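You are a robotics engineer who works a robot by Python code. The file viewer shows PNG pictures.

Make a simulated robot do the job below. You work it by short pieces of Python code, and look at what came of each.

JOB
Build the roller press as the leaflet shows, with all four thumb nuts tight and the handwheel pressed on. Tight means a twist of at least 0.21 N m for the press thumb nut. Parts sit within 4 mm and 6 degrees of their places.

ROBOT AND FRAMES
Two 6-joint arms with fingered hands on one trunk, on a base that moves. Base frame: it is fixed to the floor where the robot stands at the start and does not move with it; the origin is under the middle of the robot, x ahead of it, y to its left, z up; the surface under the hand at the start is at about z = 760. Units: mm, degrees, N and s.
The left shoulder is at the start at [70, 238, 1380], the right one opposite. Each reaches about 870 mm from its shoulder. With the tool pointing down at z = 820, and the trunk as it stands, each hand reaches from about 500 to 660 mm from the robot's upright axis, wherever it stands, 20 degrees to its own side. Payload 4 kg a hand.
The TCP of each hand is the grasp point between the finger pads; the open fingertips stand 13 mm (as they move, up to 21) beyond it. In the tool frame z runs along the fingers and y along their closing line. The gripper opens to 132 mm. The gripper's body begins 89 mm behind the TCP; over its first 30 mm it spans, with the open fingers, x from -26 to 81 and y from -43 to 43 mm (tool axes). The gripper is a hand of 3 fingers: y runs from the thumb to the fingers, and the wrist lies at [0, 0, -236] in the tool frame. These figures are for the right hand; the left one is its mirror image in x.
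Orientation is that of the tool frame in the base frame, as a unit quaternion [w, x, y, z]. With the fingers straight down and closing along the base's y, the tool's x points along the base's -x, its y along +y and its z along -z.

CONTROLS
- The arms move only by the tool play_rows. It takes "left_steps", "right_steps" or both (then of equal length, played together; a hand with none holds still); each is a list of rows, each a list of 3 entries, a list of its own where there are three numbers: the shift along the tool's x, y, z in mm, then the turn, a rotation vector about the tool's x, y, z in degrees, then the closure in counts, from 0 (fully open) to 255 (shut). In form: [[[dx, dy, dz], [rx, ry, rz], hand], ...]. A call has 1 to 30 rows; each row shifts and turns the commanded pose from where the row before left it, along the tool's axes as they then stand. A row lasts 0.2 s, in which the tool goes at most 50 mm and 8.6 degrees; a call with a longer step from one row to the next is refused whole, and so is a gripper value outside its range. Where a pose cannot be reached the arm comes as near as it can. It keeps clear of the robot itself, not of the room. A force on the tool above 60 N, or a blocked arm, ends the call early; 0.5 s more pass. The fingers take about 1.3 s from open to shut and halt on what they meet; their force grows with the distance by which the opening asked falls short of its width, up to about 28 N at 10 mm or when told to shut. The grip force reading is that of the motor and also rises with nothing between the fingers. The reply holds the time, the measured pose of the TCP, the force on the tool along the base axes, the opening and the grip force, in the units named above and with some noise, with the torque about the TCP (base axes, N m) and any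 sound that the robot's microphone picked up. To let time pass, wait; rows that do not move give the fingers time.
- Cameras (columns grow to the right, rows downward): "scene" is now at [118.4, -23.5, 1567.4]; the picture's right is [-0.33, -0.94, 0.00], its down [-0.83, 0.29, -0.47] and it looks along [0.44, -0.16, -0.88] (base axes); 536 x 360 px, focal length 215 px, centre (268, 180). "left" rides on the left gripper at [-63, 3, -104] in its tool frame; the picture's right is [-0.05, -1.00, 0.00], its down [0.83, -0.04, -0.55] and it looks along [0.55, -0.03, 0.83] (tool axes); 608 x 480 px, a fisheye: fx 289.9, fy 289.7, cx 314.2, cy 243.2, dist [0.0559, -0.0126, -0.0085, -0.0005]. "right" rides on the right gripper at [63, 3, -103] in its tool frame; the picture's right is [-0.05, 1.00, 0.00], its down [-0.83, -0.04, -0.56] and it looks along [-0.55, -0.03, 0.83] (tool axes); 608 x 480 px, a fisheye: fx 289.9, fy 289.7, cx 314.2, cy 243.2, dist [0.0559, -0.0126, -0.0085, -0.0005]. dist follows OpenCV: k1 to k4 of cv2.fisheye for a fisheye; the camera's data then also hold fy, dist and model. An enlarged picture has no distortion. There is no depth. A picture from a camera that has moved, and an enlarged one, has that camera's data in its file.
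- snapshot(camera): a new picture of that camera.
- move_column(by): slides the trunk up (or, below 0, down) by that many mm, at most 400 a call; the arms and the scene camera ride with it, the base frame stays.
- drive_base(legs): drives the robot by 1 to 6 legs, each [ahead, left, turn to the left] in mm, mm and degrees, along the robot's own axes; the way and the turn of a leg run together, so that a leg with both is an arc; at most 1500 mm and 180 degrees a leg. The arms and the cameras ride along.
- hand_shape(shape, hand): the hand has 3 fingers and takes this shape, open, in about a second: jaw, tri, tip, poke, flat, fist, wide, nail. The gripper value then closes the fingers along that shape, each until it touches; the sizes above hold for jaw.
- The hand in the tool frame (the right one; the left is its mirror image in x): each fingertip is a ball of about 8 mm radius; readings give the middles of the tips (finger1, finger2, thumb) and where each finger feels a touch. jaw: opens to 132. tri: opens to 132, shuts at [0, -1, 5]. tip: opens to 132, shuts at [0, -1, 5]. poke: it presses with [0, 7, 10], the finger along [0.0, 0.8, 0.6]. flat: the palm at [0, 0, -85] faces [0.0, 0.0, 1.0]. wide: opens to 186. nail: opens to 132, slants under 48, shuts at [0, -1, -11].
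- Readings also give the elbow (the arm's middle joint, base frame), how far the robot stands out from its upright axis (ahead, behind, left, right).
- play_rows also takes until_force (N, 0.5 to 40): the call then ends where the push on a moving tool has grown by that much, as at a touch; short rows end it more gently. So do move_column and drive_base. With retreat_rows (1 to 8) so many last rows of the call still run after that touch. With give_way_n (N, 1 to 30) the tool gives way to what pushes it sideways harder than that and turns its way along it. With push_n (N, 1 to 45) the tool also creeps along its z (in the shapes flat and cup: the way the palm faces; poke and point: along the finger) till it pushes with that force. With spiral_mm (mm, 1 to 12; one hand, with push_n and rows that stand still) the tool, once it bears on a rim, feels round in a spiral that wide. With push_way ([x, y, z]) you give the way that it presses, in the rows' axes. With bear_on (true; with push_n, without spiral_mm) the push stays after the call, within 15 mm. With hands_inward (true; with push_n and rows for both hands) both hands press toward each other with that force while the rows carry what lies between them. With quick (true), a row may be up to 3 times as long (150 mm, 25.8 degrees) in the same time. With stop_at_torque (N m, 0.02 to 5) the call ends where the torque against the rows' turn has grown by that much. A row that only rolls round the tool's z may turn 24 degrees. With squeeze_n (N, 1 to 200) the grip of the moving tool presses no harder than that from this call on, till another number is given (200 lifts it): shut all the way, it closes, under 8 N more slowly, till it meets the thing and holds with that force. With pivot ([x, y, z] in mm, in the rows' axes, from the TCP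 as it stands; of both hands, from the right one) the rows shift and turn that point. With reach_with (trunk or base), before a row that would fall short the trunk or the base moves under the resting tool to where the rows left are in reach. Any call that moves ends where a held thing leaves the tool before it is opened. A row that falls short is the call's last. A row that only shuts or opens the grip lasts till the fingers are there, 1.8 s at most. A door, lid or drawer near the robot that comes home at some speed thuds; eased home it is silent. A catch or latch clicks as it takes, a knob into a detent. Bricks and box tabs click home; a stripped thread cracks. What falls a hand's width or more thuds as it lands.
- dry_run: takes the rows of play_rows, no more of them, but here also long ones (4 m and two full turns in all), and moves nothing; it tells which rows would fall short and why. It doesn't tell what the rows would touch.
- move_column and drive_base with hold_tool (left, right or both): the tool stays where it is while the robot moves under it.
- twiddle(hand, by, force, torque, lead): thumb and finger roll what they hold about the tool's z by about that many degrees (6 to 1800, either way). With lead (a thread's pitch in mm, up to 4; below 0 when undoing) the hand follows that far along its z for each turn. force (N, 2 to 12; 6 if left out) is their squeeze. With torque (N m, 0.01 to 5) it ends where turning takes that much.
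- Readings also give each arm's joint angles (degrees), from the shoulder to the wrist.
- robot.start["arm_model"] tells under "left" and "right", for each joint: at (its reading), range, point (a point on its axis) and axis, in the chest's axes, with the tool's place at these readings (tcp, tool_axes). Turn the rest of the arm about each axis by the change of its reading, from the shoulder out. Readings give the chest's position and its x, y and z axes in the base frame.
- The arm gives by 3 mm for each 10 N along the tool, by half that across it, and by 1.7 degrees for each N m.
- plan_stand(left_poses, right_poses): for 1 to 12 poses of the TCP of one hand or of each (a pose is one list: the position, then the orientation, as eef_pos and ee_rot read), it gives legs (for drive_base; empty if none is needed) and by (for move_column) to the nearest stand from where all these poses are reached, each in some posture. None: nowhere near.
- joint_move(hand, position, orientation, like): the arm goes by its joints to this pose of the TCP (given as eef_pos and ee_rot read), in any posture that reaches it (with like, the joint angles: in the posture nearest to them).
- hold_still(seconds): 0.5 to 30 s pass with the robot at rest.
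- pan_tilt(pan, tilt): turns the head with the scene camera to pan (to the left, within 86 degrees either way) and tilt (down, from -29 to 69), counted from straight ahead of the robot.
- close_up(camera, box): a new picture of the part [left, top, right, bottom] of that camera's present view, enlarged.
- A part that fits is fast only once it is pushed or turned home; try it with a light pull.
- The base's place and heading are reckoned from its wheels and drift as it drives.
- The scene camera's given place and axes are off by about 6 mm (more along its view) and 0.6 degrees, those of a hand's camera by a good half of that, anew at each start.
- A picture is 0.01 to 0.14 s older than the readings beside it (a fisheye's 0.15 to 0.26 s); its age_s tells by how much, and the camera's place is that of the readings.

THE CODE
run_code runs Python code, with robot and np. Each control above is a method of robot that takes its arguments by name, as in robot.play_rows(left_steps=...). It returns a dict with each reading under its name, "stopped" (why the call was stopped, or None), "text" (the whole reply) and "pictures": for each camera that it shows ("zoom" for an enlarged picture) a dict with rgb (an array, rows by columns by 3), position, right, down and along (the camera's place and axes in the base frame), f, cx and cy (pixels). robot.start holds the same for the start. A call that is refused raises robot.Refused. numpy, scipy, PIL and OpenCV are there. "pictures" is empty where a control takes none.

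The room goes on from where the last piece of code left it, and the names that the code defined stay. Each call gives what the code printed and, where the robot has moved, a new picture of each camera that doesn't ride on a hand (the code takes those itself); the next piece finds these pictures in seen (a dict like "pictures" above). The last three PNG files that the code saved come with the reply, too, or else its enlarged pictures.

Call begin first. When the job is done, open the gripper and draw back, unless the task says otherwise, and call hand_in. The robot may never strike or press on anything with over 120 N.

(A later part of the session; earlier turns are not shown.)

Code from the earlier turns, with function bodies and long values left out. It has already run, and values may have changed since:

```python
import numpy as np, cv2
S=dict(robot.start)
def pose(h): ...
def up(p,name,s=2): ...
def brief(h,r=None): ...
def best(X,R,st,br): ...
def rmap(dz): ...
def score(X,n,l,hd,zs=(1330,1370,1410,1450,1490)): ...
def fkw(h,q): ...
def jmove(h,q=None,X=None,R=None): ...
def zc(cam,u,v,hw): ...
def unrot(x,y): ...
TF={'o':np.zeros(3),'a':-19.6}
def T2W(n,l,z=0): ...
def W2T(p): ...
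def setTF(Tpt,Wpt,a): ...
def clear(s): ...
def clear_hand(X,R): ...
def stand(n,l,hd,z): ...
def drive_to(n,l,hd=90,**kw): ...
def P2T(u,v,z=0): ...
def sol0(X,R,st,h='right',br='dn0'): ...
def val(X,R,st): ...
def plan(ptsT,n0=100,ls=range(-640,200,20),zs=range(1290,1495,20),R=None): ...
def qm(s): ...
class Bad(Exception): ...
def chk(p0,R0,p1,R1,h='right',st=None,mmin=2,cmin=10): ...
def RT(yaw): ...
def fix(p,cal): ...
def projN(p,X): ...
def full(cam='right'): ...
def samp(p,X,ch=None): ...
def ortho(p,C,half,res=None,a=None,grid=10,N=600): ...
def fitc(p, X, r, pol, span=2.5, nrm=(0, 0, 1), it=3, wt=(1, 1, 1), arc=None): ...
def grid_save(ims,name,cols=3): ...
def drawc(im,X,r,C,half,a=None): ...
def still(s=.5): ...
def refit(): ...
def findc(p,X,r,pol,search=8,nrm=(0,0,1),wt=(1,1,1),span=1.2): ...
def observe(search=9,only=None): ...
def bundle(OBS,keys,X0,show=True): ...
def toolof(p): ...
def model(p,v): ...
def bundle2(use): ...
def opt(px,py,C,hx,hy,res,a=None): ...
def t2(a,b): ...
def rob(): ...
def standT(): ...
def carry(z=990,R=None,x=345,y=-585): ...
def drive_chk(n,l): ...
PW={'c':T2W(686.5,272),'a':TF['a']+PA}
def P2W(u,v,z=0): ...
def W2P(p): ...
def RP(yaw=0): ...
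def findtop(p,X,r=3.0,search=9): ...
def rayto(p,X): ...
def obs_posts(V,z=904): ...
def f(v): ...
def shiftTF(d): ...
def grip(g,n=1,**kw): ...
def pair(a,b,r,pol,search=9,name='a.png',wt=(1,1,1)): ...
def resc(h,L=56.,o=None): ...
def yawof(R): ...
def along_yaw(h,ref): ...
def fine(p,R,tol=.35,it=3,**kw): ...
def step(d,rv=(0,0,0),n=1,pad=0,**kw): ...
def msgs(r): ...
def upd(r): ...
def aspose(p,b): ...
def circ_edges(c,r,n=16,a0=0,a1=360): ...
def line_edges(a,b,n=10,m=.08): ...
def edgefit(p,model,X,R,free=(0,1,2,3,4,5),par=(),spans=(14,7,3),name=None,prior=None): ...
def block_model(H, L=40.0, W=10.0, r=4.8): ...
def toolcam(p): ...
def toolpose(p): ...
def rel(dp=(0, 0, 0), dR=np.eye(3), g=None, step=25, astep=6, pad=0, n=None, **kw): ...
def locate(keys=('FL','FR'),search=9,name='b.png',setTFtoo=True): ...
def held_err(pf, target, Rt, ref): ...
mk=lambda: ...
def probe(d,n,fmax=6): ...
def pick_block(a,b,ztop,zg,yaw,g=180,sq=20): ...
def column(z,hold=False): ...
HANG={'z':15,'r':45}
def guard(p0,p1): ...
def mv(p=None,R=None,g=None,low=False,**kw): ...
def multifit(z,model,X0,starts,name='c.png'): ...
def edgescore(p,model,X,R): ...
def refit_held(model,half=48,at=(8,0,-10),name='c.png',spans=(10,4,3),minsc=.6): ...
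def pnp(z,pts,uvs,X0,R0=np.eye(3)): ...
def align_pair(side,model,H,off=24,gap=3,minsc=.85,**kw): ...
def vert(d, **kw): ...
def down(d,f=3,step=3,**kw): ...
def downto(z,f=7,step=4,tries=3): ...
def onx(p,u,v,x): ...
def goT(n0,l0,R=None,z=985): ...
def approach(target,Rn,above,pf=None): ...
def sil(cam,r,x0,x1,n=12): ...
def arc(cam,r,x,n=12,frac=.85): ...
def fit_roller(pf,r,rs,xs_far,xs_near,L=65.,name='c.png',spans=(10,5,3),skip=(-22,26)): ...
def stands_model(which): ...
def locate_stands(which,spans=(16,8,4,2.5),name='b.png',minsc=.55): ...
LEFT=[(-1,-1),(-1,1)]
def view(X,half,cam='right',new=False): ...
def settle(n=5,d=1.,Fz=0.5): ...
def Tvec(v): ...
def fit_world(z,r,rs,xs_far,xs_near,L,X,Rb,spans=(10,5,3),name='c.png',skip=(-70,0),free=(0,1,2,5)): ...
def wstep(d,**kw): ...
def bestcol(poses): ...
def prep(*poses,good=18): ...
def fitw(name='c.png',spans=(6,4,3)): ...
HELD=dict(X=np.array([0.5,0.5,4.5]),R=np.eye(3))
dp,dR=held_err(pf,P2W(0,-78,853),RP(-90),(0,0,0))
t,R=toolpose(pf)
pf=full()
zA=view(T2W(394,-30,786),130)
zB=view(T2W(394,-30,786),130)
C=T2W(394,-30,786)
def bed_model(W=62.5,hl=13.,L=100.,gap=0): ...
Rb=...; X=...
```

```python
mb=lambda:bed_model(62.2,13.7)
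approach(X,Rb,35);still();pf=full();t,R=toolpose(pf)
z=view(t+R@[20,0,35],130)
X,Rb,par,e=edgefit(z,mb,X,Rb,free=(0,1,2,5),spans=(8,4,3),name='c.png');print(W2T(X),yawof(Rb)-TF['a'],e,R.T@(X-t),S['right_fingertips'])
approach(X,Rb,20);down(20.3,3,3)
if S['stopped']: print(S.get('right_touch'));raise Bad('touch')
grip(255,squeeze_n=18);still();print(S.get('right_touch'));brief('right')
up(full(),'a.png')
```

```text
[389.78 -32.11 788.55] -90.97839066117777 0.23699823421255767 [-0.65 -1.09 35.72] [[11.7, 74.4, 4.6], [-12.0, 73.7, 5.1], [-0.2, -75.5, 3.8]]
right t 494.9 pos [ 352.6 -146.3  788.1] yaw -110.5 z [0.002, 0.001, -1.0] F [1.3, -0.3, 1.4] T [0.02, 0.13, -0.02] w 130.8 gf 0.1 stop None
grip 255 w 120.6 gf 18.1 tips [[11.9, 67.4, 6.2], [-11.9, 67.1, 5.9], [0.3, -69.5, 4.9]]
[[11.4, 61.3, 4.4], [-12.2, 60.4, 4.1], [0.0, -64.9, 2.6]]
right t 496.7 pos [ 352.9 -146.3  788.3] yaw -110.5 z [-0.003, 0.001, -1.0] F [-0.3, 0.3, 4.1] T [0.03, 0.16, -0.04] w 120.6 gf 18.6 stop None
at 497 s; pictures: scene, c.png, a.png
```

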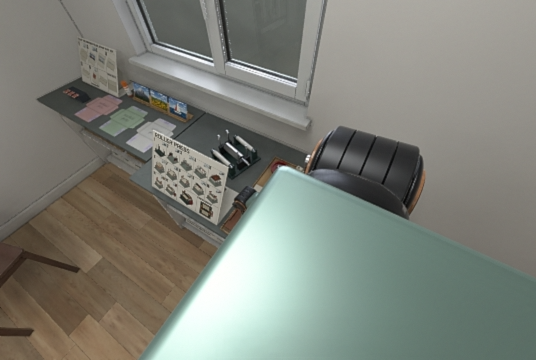

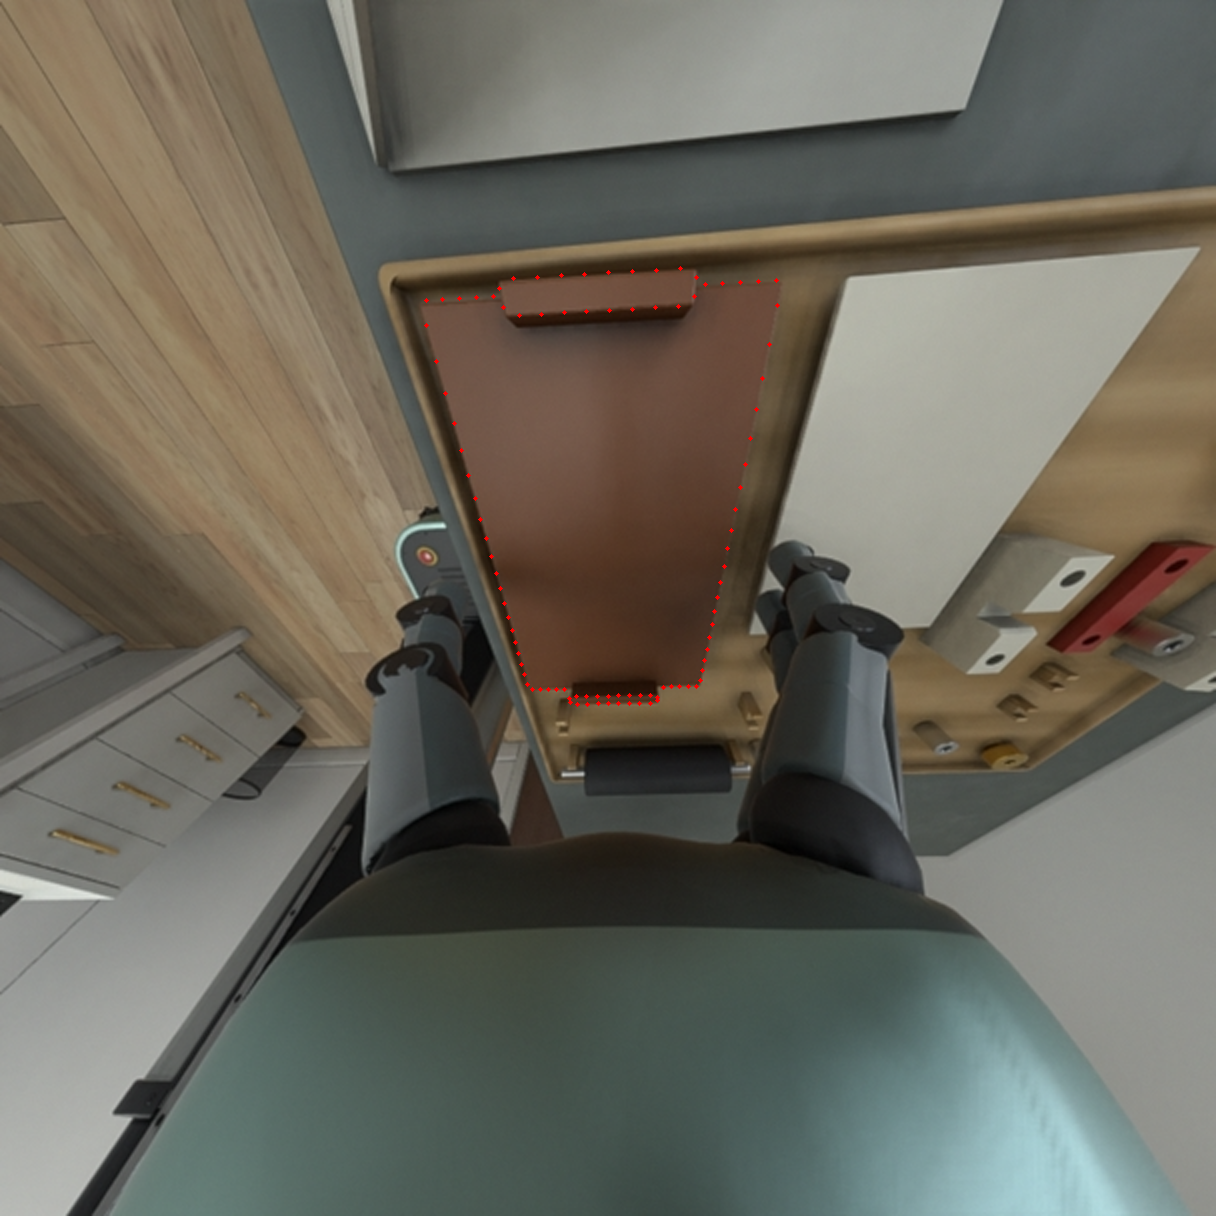

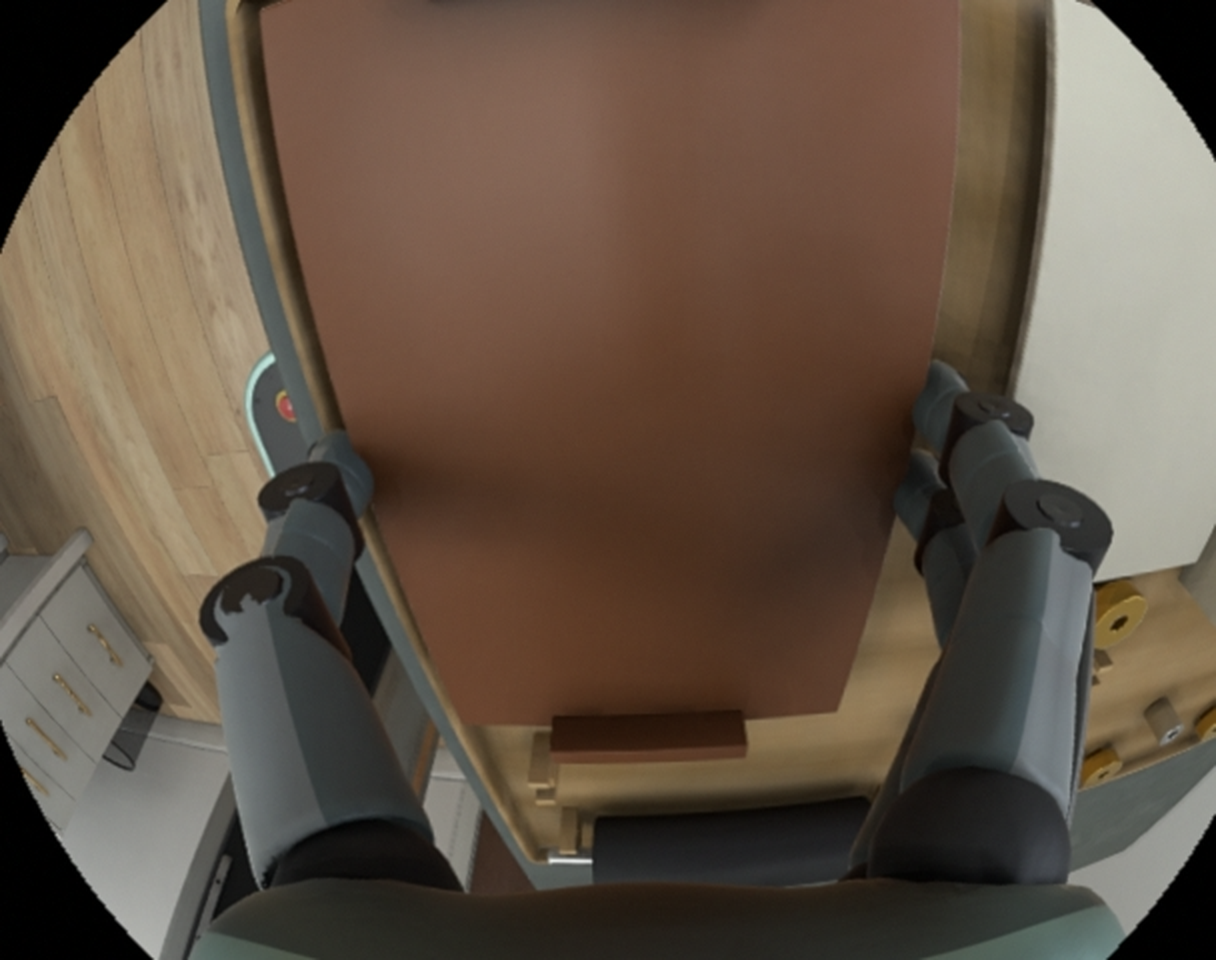

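```python
vert(-12,step=3);still();print(S['right_mean force'],S.get('right_touch'),S['right_width'])
vert(-35,step=7);still()
mbh=lambda:bed_model(62.2,13.7,gap=22)
HELD=dict(X=np.array([0,-1,0.]),R=np.eye(3));full();refit_held(mbh,half=115,at=(20,0,0),spans=(12,6,3),minsc=.5)
brief('right');print(S['right_mean force'],S.get('right_touch'))
```

```text
[0.02, -0.05, -2.94] [[11.2, 61.1, 4.2], [-12.1, 61.4, 3.8], [-0.1, -64.0, 2.0]] 120.5
  held [-0.06 -0.42  0.7 ] [-0.09  0.12 -0.19] 0.17 score 1.00
right t 500.5 pos [ 353.6 -145.8  833.4] yaw -110.5 z [0.003, -0.001, -1.0] F [-0.1, -0.1, -3.4] T [-0.02, 0.03, -0.02] w 120.5 gf 17.6 stop None
[0.19, 0.3, -2.98] [[11.0, 61.0, 4.1], [-11.6, 60.5, 4.3], [-0.4, -64.1, 2.7]]
at 500 s; pictures: scene, c.png
```

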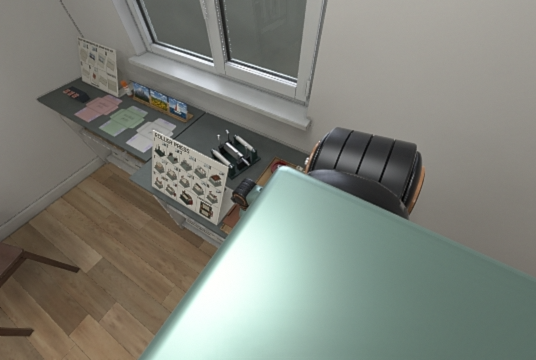

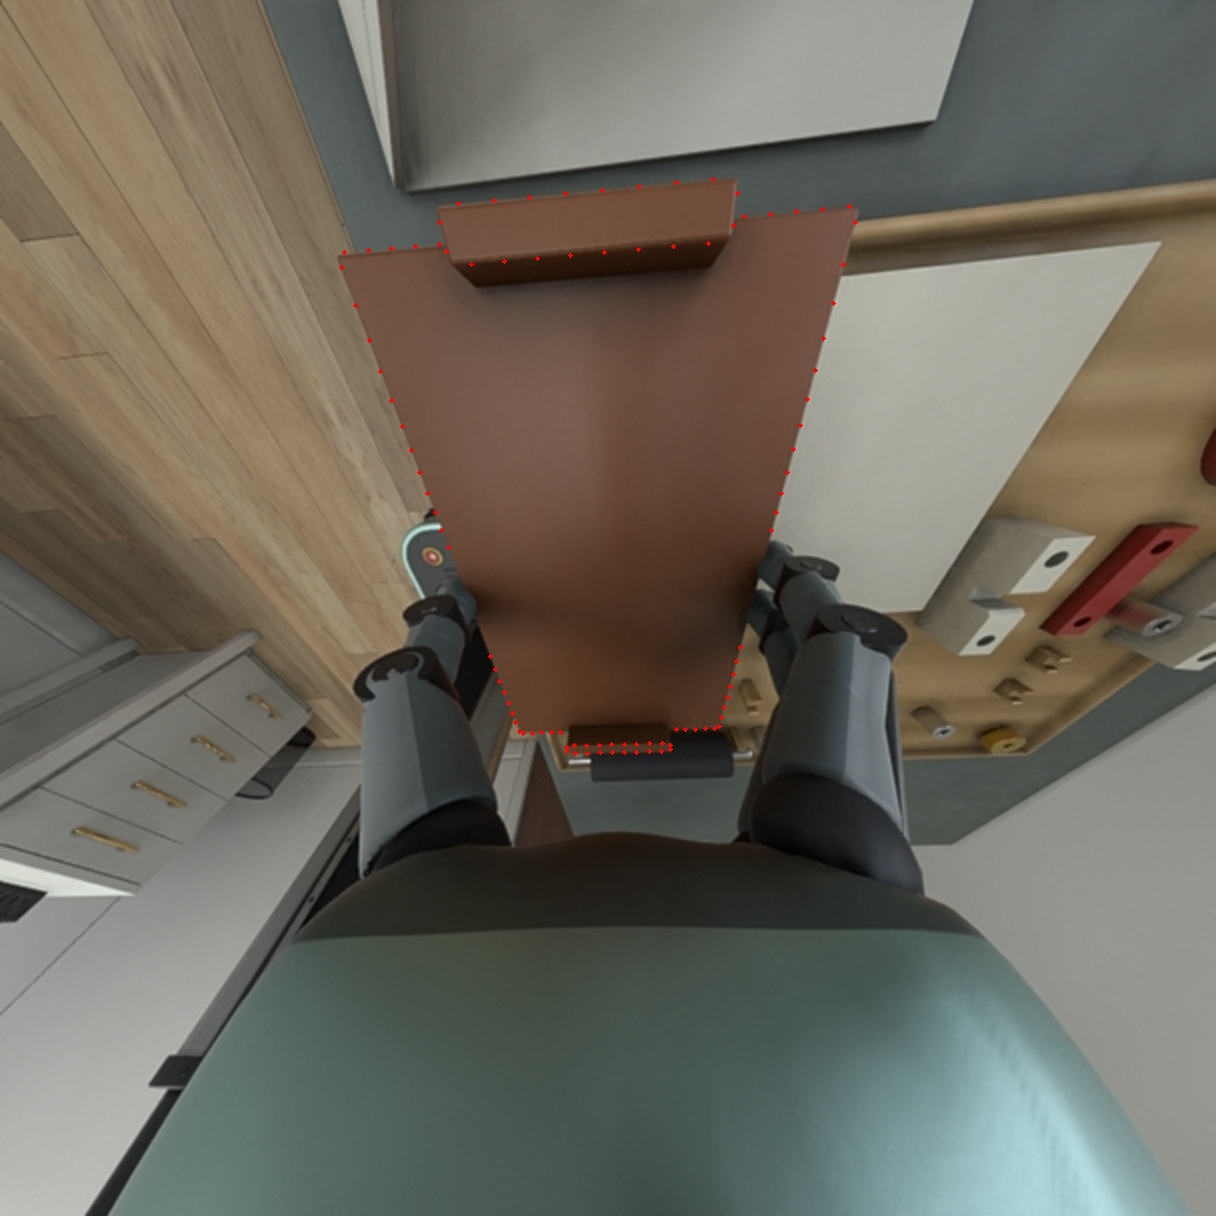

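```python
HANG.update(z=15,r=120)
mv(T2W(420,-90,900),RT(-90),step=20)
mv(T2W(600,-70,975),RT(-90),step=20)
carry(985,RP(0));brief('right')
drive_chk(92,-120)
mv(P2W(55,0,945),RP(0),step=20);prep((P2W(0,0,945),RP(0)),(P2W(0,0,848),RP(0)));still()
pf=locate(('FL','BL'));refit_held(mbh,half=115,at=(20,0,0),spans=(8,4,3),minsc=.8,name=None)
dp,dR=held_err(pf,P2W(0,0,926),RP(0),(0,0,0));rel(dp,dR,step=15);still()
pf=locate(('FL','FR'),search=5);refit_held(mbh,half=115,at=(20,0,0),spans=(4,3),minsc=.8)
dp,dR=held_err(pf,P2W(0,0,920),RP(0),(0,0,0))
```

```text
right t 502.2 pos [ 361.  -210.7  901. ] yaw -109.5 z [-0.002, -0.004, -1.0] F [-0.2, 0.5, -3.5] T [-0.02, 0.0, -0.01] w 120.5 gf 17.8 stop None
right t 505.4 pos [ 541.9 -249.4  973.9] yaw -109.6 z [0.001, -0.002, -1.0] F [0.9, -0.2, -2.9] T [0.0, -0.03, -0.01] w 120.5 gf 18.1 stop None
right t 508.2 pos [ 562.5 -217.5  985.2] yaw -34.9 z [-0.005, 0.006, -1.0] F [-0.9, 0.0, -2.7] T [-0.03, 0.0, -0.02] w 120.5 gf 18.3 stop None
right t 508.2 pos [ 562.5 -217.5  985.2] yaw -34.9 z [-0.005, 0.006, -1.0] F [-0.9, 0.0, -2.7] T [-0.03, 0.0, -0.02] w 120.5 gf 18.3 stop None
stand [  92.43 -119.72] 90.4 t 510.6 None
right t 511.7 pos [703.8 -10.6 945.8] yaw -34.8 z [0.001, 0.004, -1.0] F [0.6, -0.6, -2.5] T [0.03, -0.01, -0.01] w 120.5 gf 18.2 stop None
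  trunk (np.float64(23.43302637901744), 1460) now 12
  press moved by [-1.24 -6.81] yaw -0.13 post top z 908.4
  held [-0.26 -0.27  0.98] [-0.21  0.08 -0.23] 0.26 score 0.98
  step [ 6.26 58.32 20.53] turn [ 0.36 -0.22  0.2 ]
  press moved by [-0.97  1.75] yaw 0.44 post top z 908.8
  held [-0.22 -0.28  1.13] [-0.18  0.04 -0.21] 0.25 score 0.99
  step [-0.56 -0.48  5.27] turn [-0.19  0.2  -0.25]
at 515 s; pictures: scene, b.png, c.png
```

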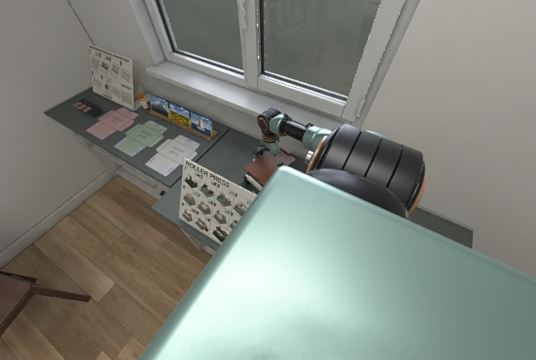

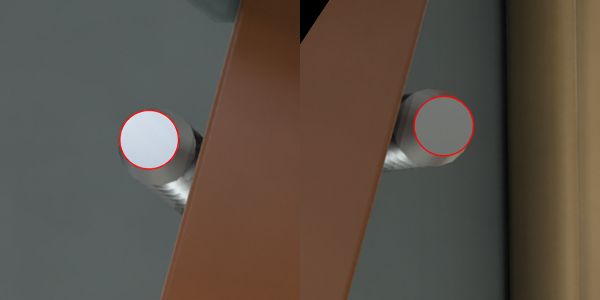

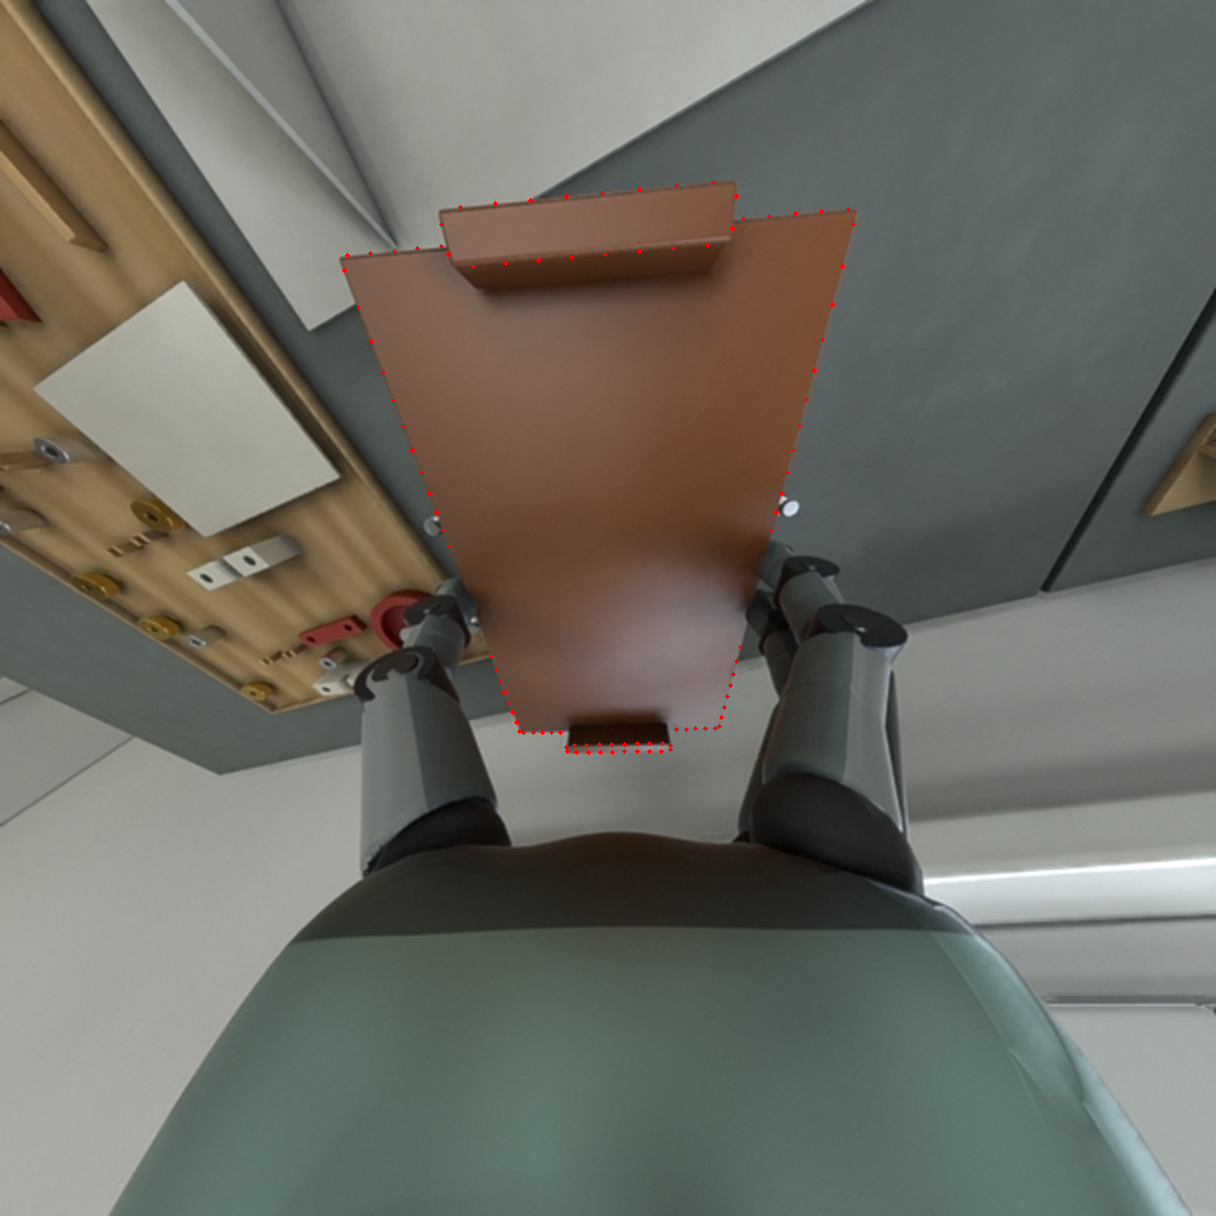

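```python
rel(dp,dR,step=5)
down(55,3,5);still()
if S['stopped'] or pose('right')[0][2]>870: raise Bad('touch')
pf=locate(('FL','FR'),search=5,name='b.png');refit_held(mbh,half=115,at=(20,0,0),spans=(4,3),minsc=.7,name=None)
dp,dR=held_err(pf,P2W(0,0,PW['z']-48),RP(0),(0,0,0))
up(pf,'a.png')
```

```text
right t 519.3 pos [732.   40.6 866.3] yaw -34.8 z [-0.001, 0.003, -1.0] F [-0.1, 0.9, -2.4] T [-0.05, 0.0, 0.0] w 120.5 gf 17.8 stop None
  press moved by [0.   0.56] yaw 0.12 post top z 909.6
  held [-0.28 -0.16  1.1 ] [-0.16 -0.01 -0.2 ] 0.24 score 1.00
  step [-0.56  1.06  5.11] turn [ 0.13 -0.24 -0.29]
at 520 s; pictures: scene, b.png, a.png
```

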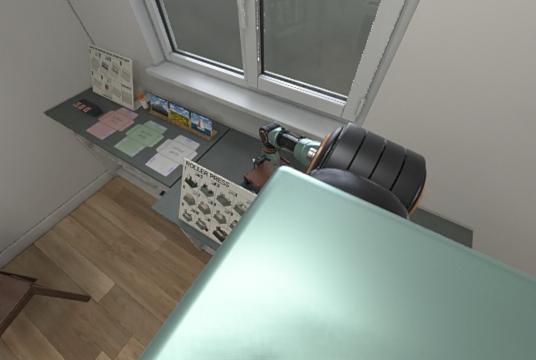

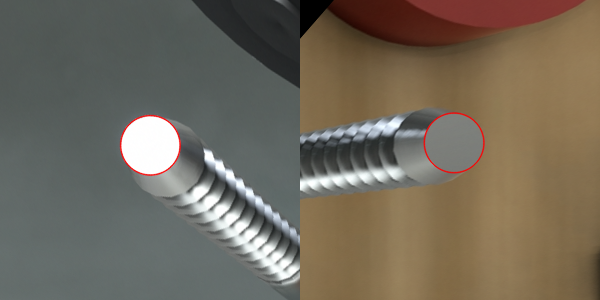

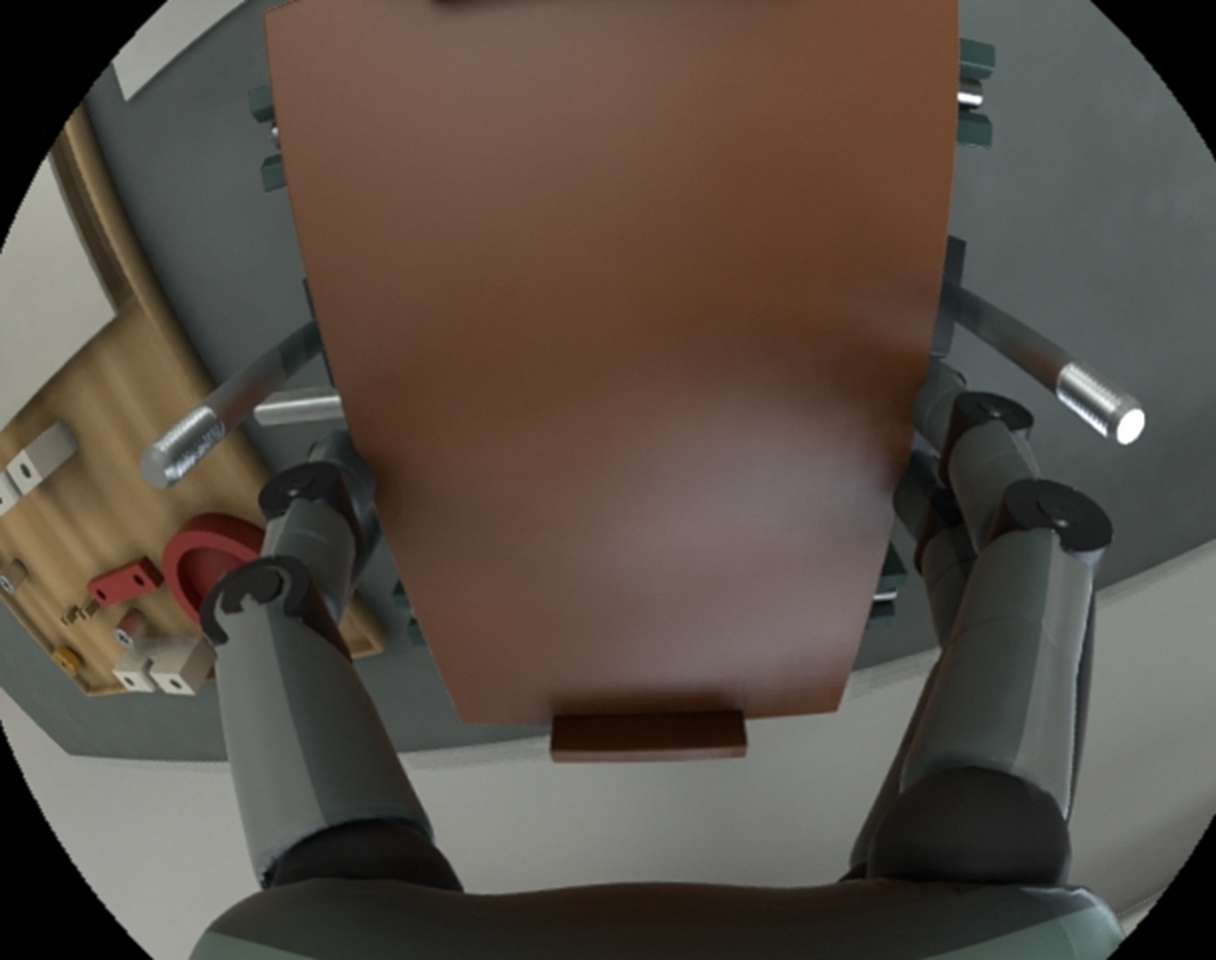

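```python
rel(dp,dR)
down(18,2.5,2);settle(4,Fz=-.3)
grip(255,n=3,squeeze_n=3);grip(0,n=3,squeeze_n=20);still(1);brief('right');print(S.get('right_touch'))
vert(-15,step=3,until_force=3);vert(-70,step=10,until_force=4);HANG.update(z=15,r=45);still()
def bed_check(name='c.png'):
    pf=locate(('FL','FR'),search=5,name='b.png');z=view(P2W(0,-20,849),125)
    X,Rb,par,e=edgefit(z,mbh,P2W(0,0,849),RP(0),free=(0,1,2,5),spans=(14,8,4,3),name=name);print('bed',W2P(X),'yaw %.2f'%(yawof(Rb)-PW['a']),e,edgescore(z,mbh,X,Rb))
bed_check()
```

```text
! stopped in row 8 (right hand): the force on the tool changed by as much as was asked; the commanded pose now lies on the row's line, as far along as the tool got
right t 522.6 pos [732.6  40.8 848.4] yaw -34.4 z [-0.003, -0.003, -1.0] F [-0.8, 0.4, -1.5] T [0.06, -0.04, 0.03] w 120.1 gf 17.7 stop stopped in row 8 (right hand): the force on the tool changed by as much as was asked; the commanded pose now lies on the row's line, as far along as the tool got
z 848.2 [-0.26, -0.6, 0.41] [0.03, -0.02, -0.03]
grip 255 w 120.9 gf 3.7 tips [[12.2, 67.5, 5.6], [-12.5, 67.5, 5.4], [0.0, -70.7, 5.5]]
grip 0 w 131.1 gf 0.0 tips [[12.1, 73.8, 5.0], [-11.2, 73.9, 4.7], [-0.2, -75.3, 4.2]]
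right t 526.9 pos [732.3  40.9 848. ] yaw -34.3 z [-0.002, -0.006, -1.0] F [-0.4, -0.2, -0.1] T [-0.01, 0.01, -0.01] w 130.8 gf 0.0 stop None
None
  press moved by [ 1.11 -0.96] yaw -0.11 post top z 908.9
bed [ -0.33   0.15 848.99] yaw 0.22 0.2716262929732922 1.0
at 532 s; pictures: scene, b.png, c.png
```

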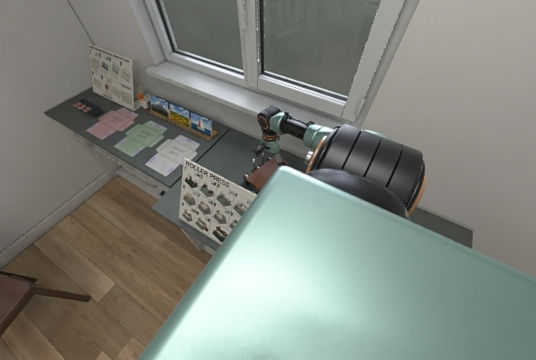

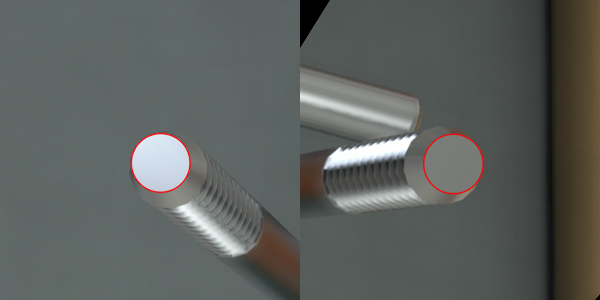

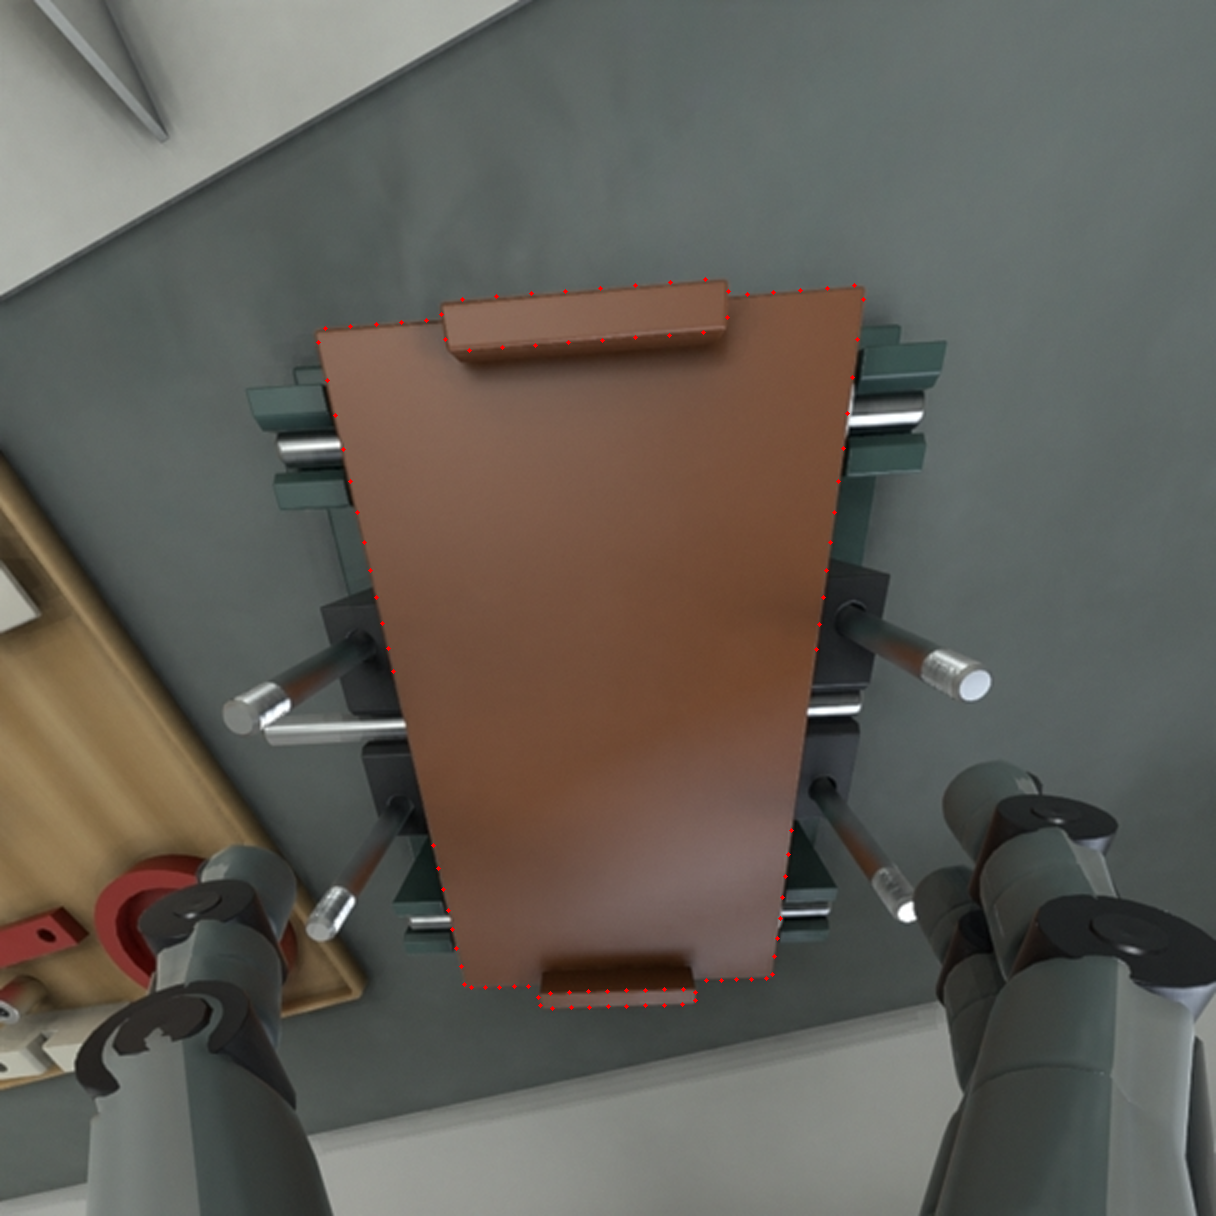

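```python
goT(30,-370,RT(-90))
mv(T2W(540,-50,920),RT(-90));prep((T2W(440,-30,860),RT(-90)),(T2W(540,-12,783),RT(-90)));still();pf=full();up(pf,'a.png')
def plate_model(L=80.,W=57.,gap=0):
    E=[]
    for s in(-1,1):
        if gap: E+=line_edges((gap,s*W,0),(L,s*W,0),10,.03)+line_edges((-L,s*W,0),(-gap-10,s*W,0),8,.03)
        else: E+=line_edges((-L,s*W,0),(L,s*W,0),20,.03)
        E+=line_edges((s*L,-W,0),(s*L,W,0),14,.03)
    return E
zA=view(T2W(540,-12,782),110)
X,Rb,par,e=edgefit(zA,lambda W:plate_model(80,W),T2W(540,-12,782),RT(-90),free=(0,1,2,5),par=(57,),spans=(24,12,6,3),name='c.png');print(W2T(X),yawof(Rb)-TF['a'],par,e)
mv(T2W(420,-40,850),RT(-90));still();full();zB=view(T2W(485,0,782),35);up(zB,'b.png')
```

```text
right t 534.2 pos [731.5  39.7 985.6] yaw -34.3 z [-0.002, -0.006, -1.0] F [0.9, -0.5, 0.2] T [-0.03, 0.02, 0.0] w 130.8 gf 0.1 stop None
right t 536.7 pos [710.4   6.5 985.9] yaw -109.2 z [0.001, -0.002, -1.0] F [0.8, 0.6, 0.5] T [-0.01, -0.02, 0.02] w 130.8 gf 0.0 stop None
stand [  33.81 -363.69] 89.8 t 538.8 None
right t 540.3 pos [ 484.8 -212.   922.4] yaw -109.4 z [0.001, 0.006, -1.0] F [0.2, 0.8, 0.1] T [0.0, 0.01, 0.02] w 130.8 gf 0.0 stop None
[540.25 -11.53 780.69] -89.99143651588786 [57.48] 0.026661633503803486
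right t 542.3 pos [ 376.  -159.6  849.1] yaw -109.0 z [0.001, -0.002, -1.0] F [-0.3, -1.0, 0.0] T [-0.01, -0.02, 0.02] w 130.8 gf 0.2 stop None
at 543 s; pictures: scene, a.png, c.png, b.png
```

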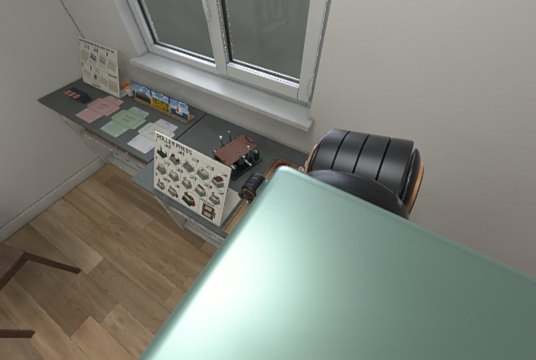

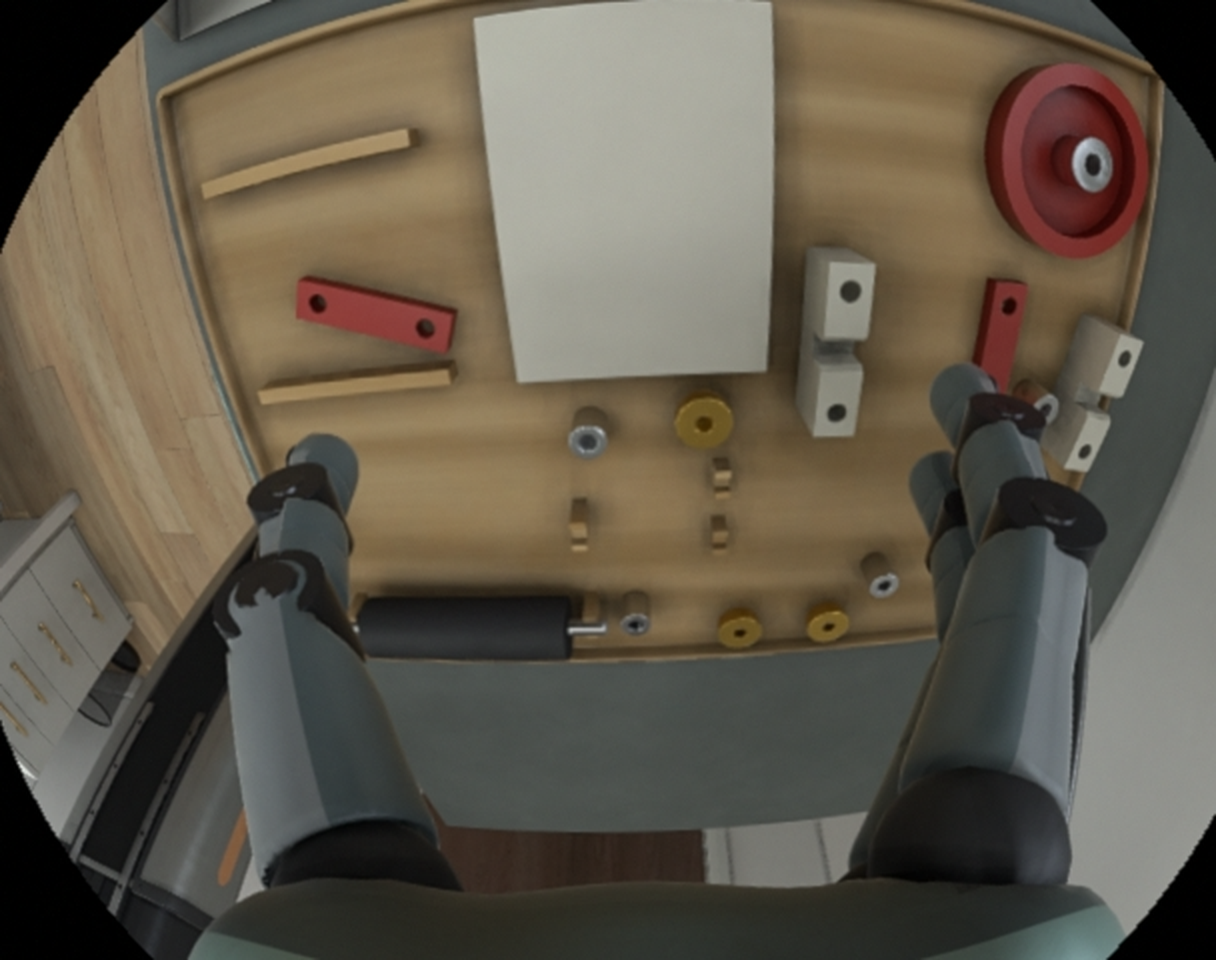

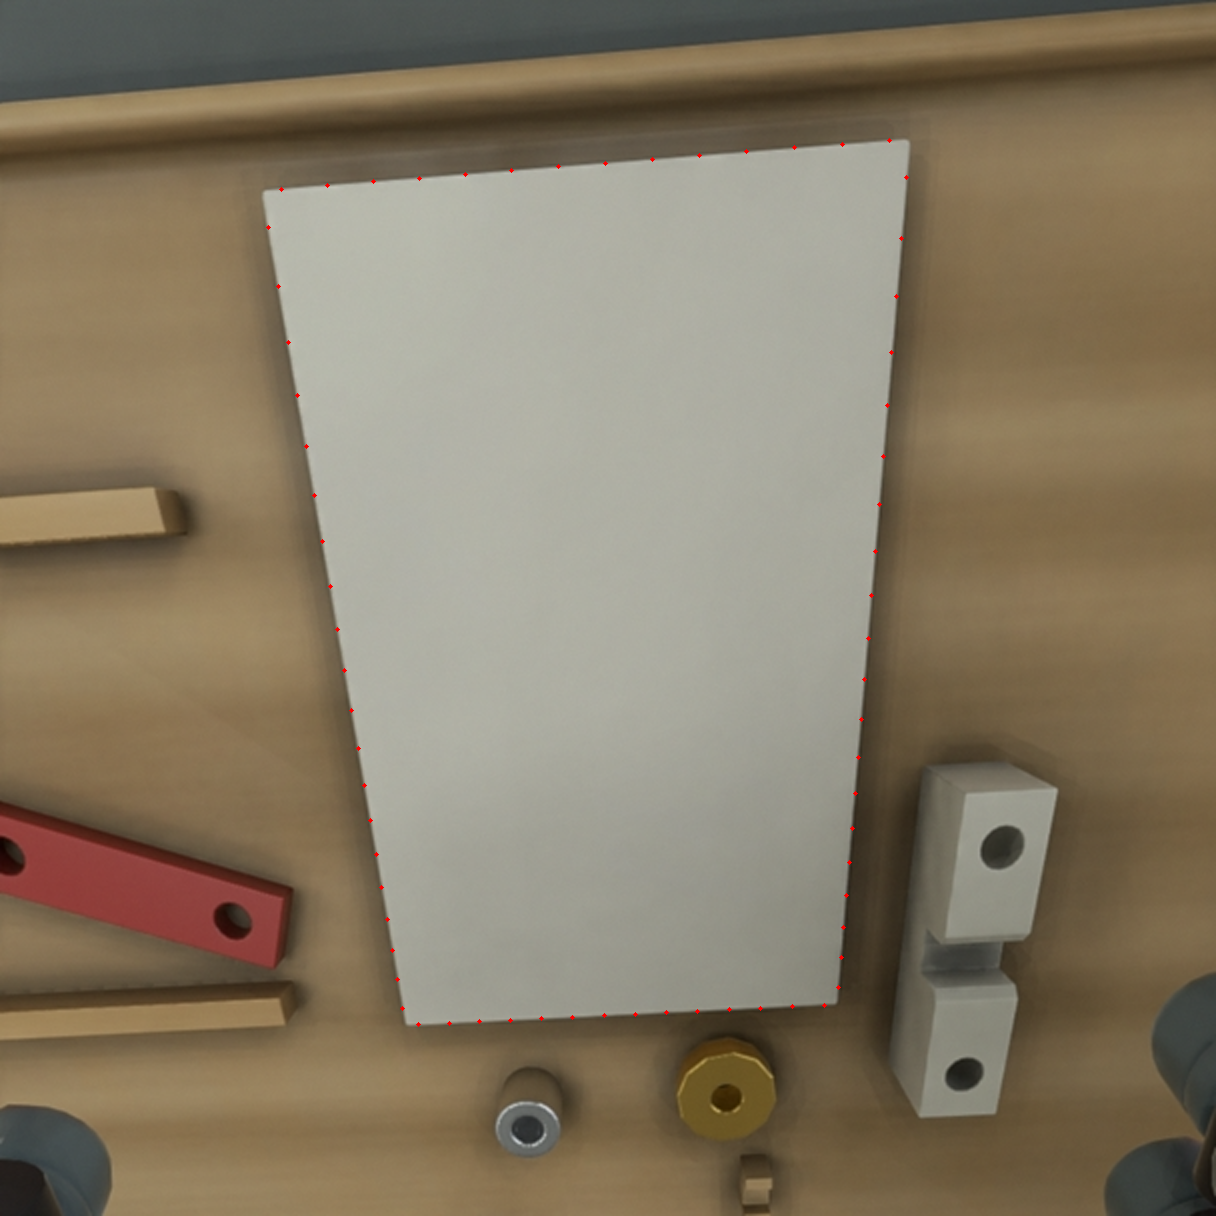

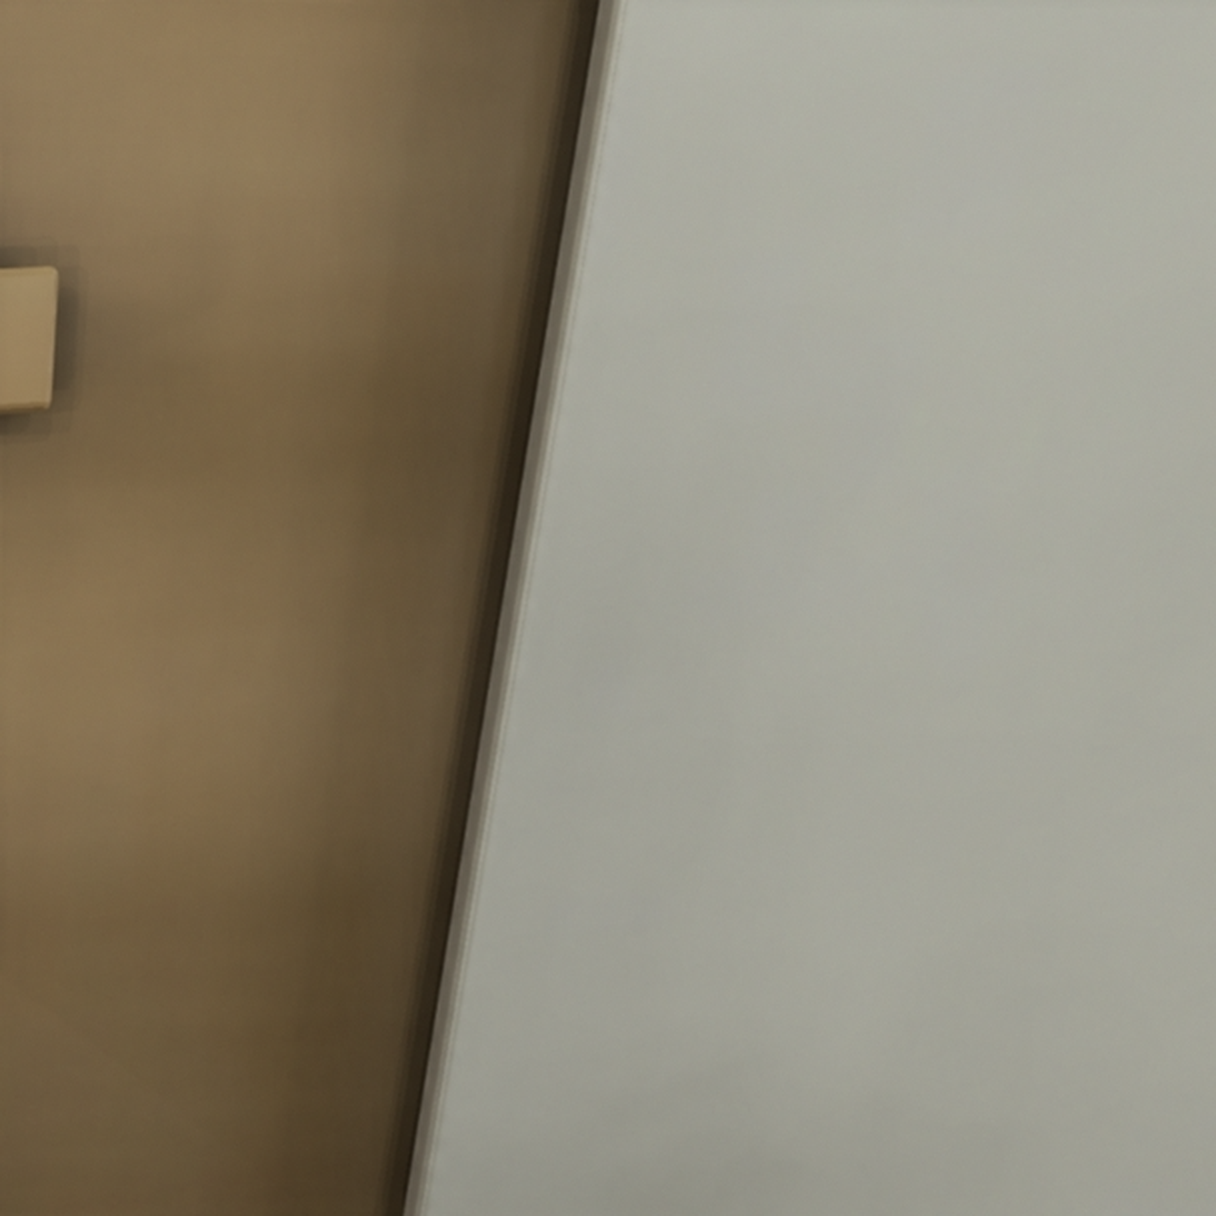

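```python
grip(10)
mf=lambda:plate_model(80,57.48)
mv(X+[0,0,60],Rb);approach(X,Rb,30,pf=full());still();pf=full();t,R=toolpose(pf)
z=view(t+R@[20,0,30],105)
X2,Rb2,par,e=edgefit(z,mf,X,Rb,free=(0,1,2,5),spans=(8,4,3),name='c.png');print(W2T(X2),yawof(Rb2)-TF['a'],e,R.T@(X2-t),W2T(t))
```

```text
grip 10 w 127.7 gf 0.1 tips [[11.6, 71.8, 6.7], [-12.1, 71.2, 5.1], [0.0, -72.6, 5.0]]
right t 545.0 pos [ 502.3 -175.9  840. ] yaw -109.0 z [0.001, -0.002, -1.0] F [-0.5, -0.2, -0.4] T [0.02, 0.0, 0.05] w 126.4 gf 0.0 stop None
[539.75 -13.01 781.99] -89.93004559943455 0.04592404158818364 [-1.1  -1.31 30.64] [541.09 -11.8  812.63]
at 547 s; pictures: scene, c.png
```

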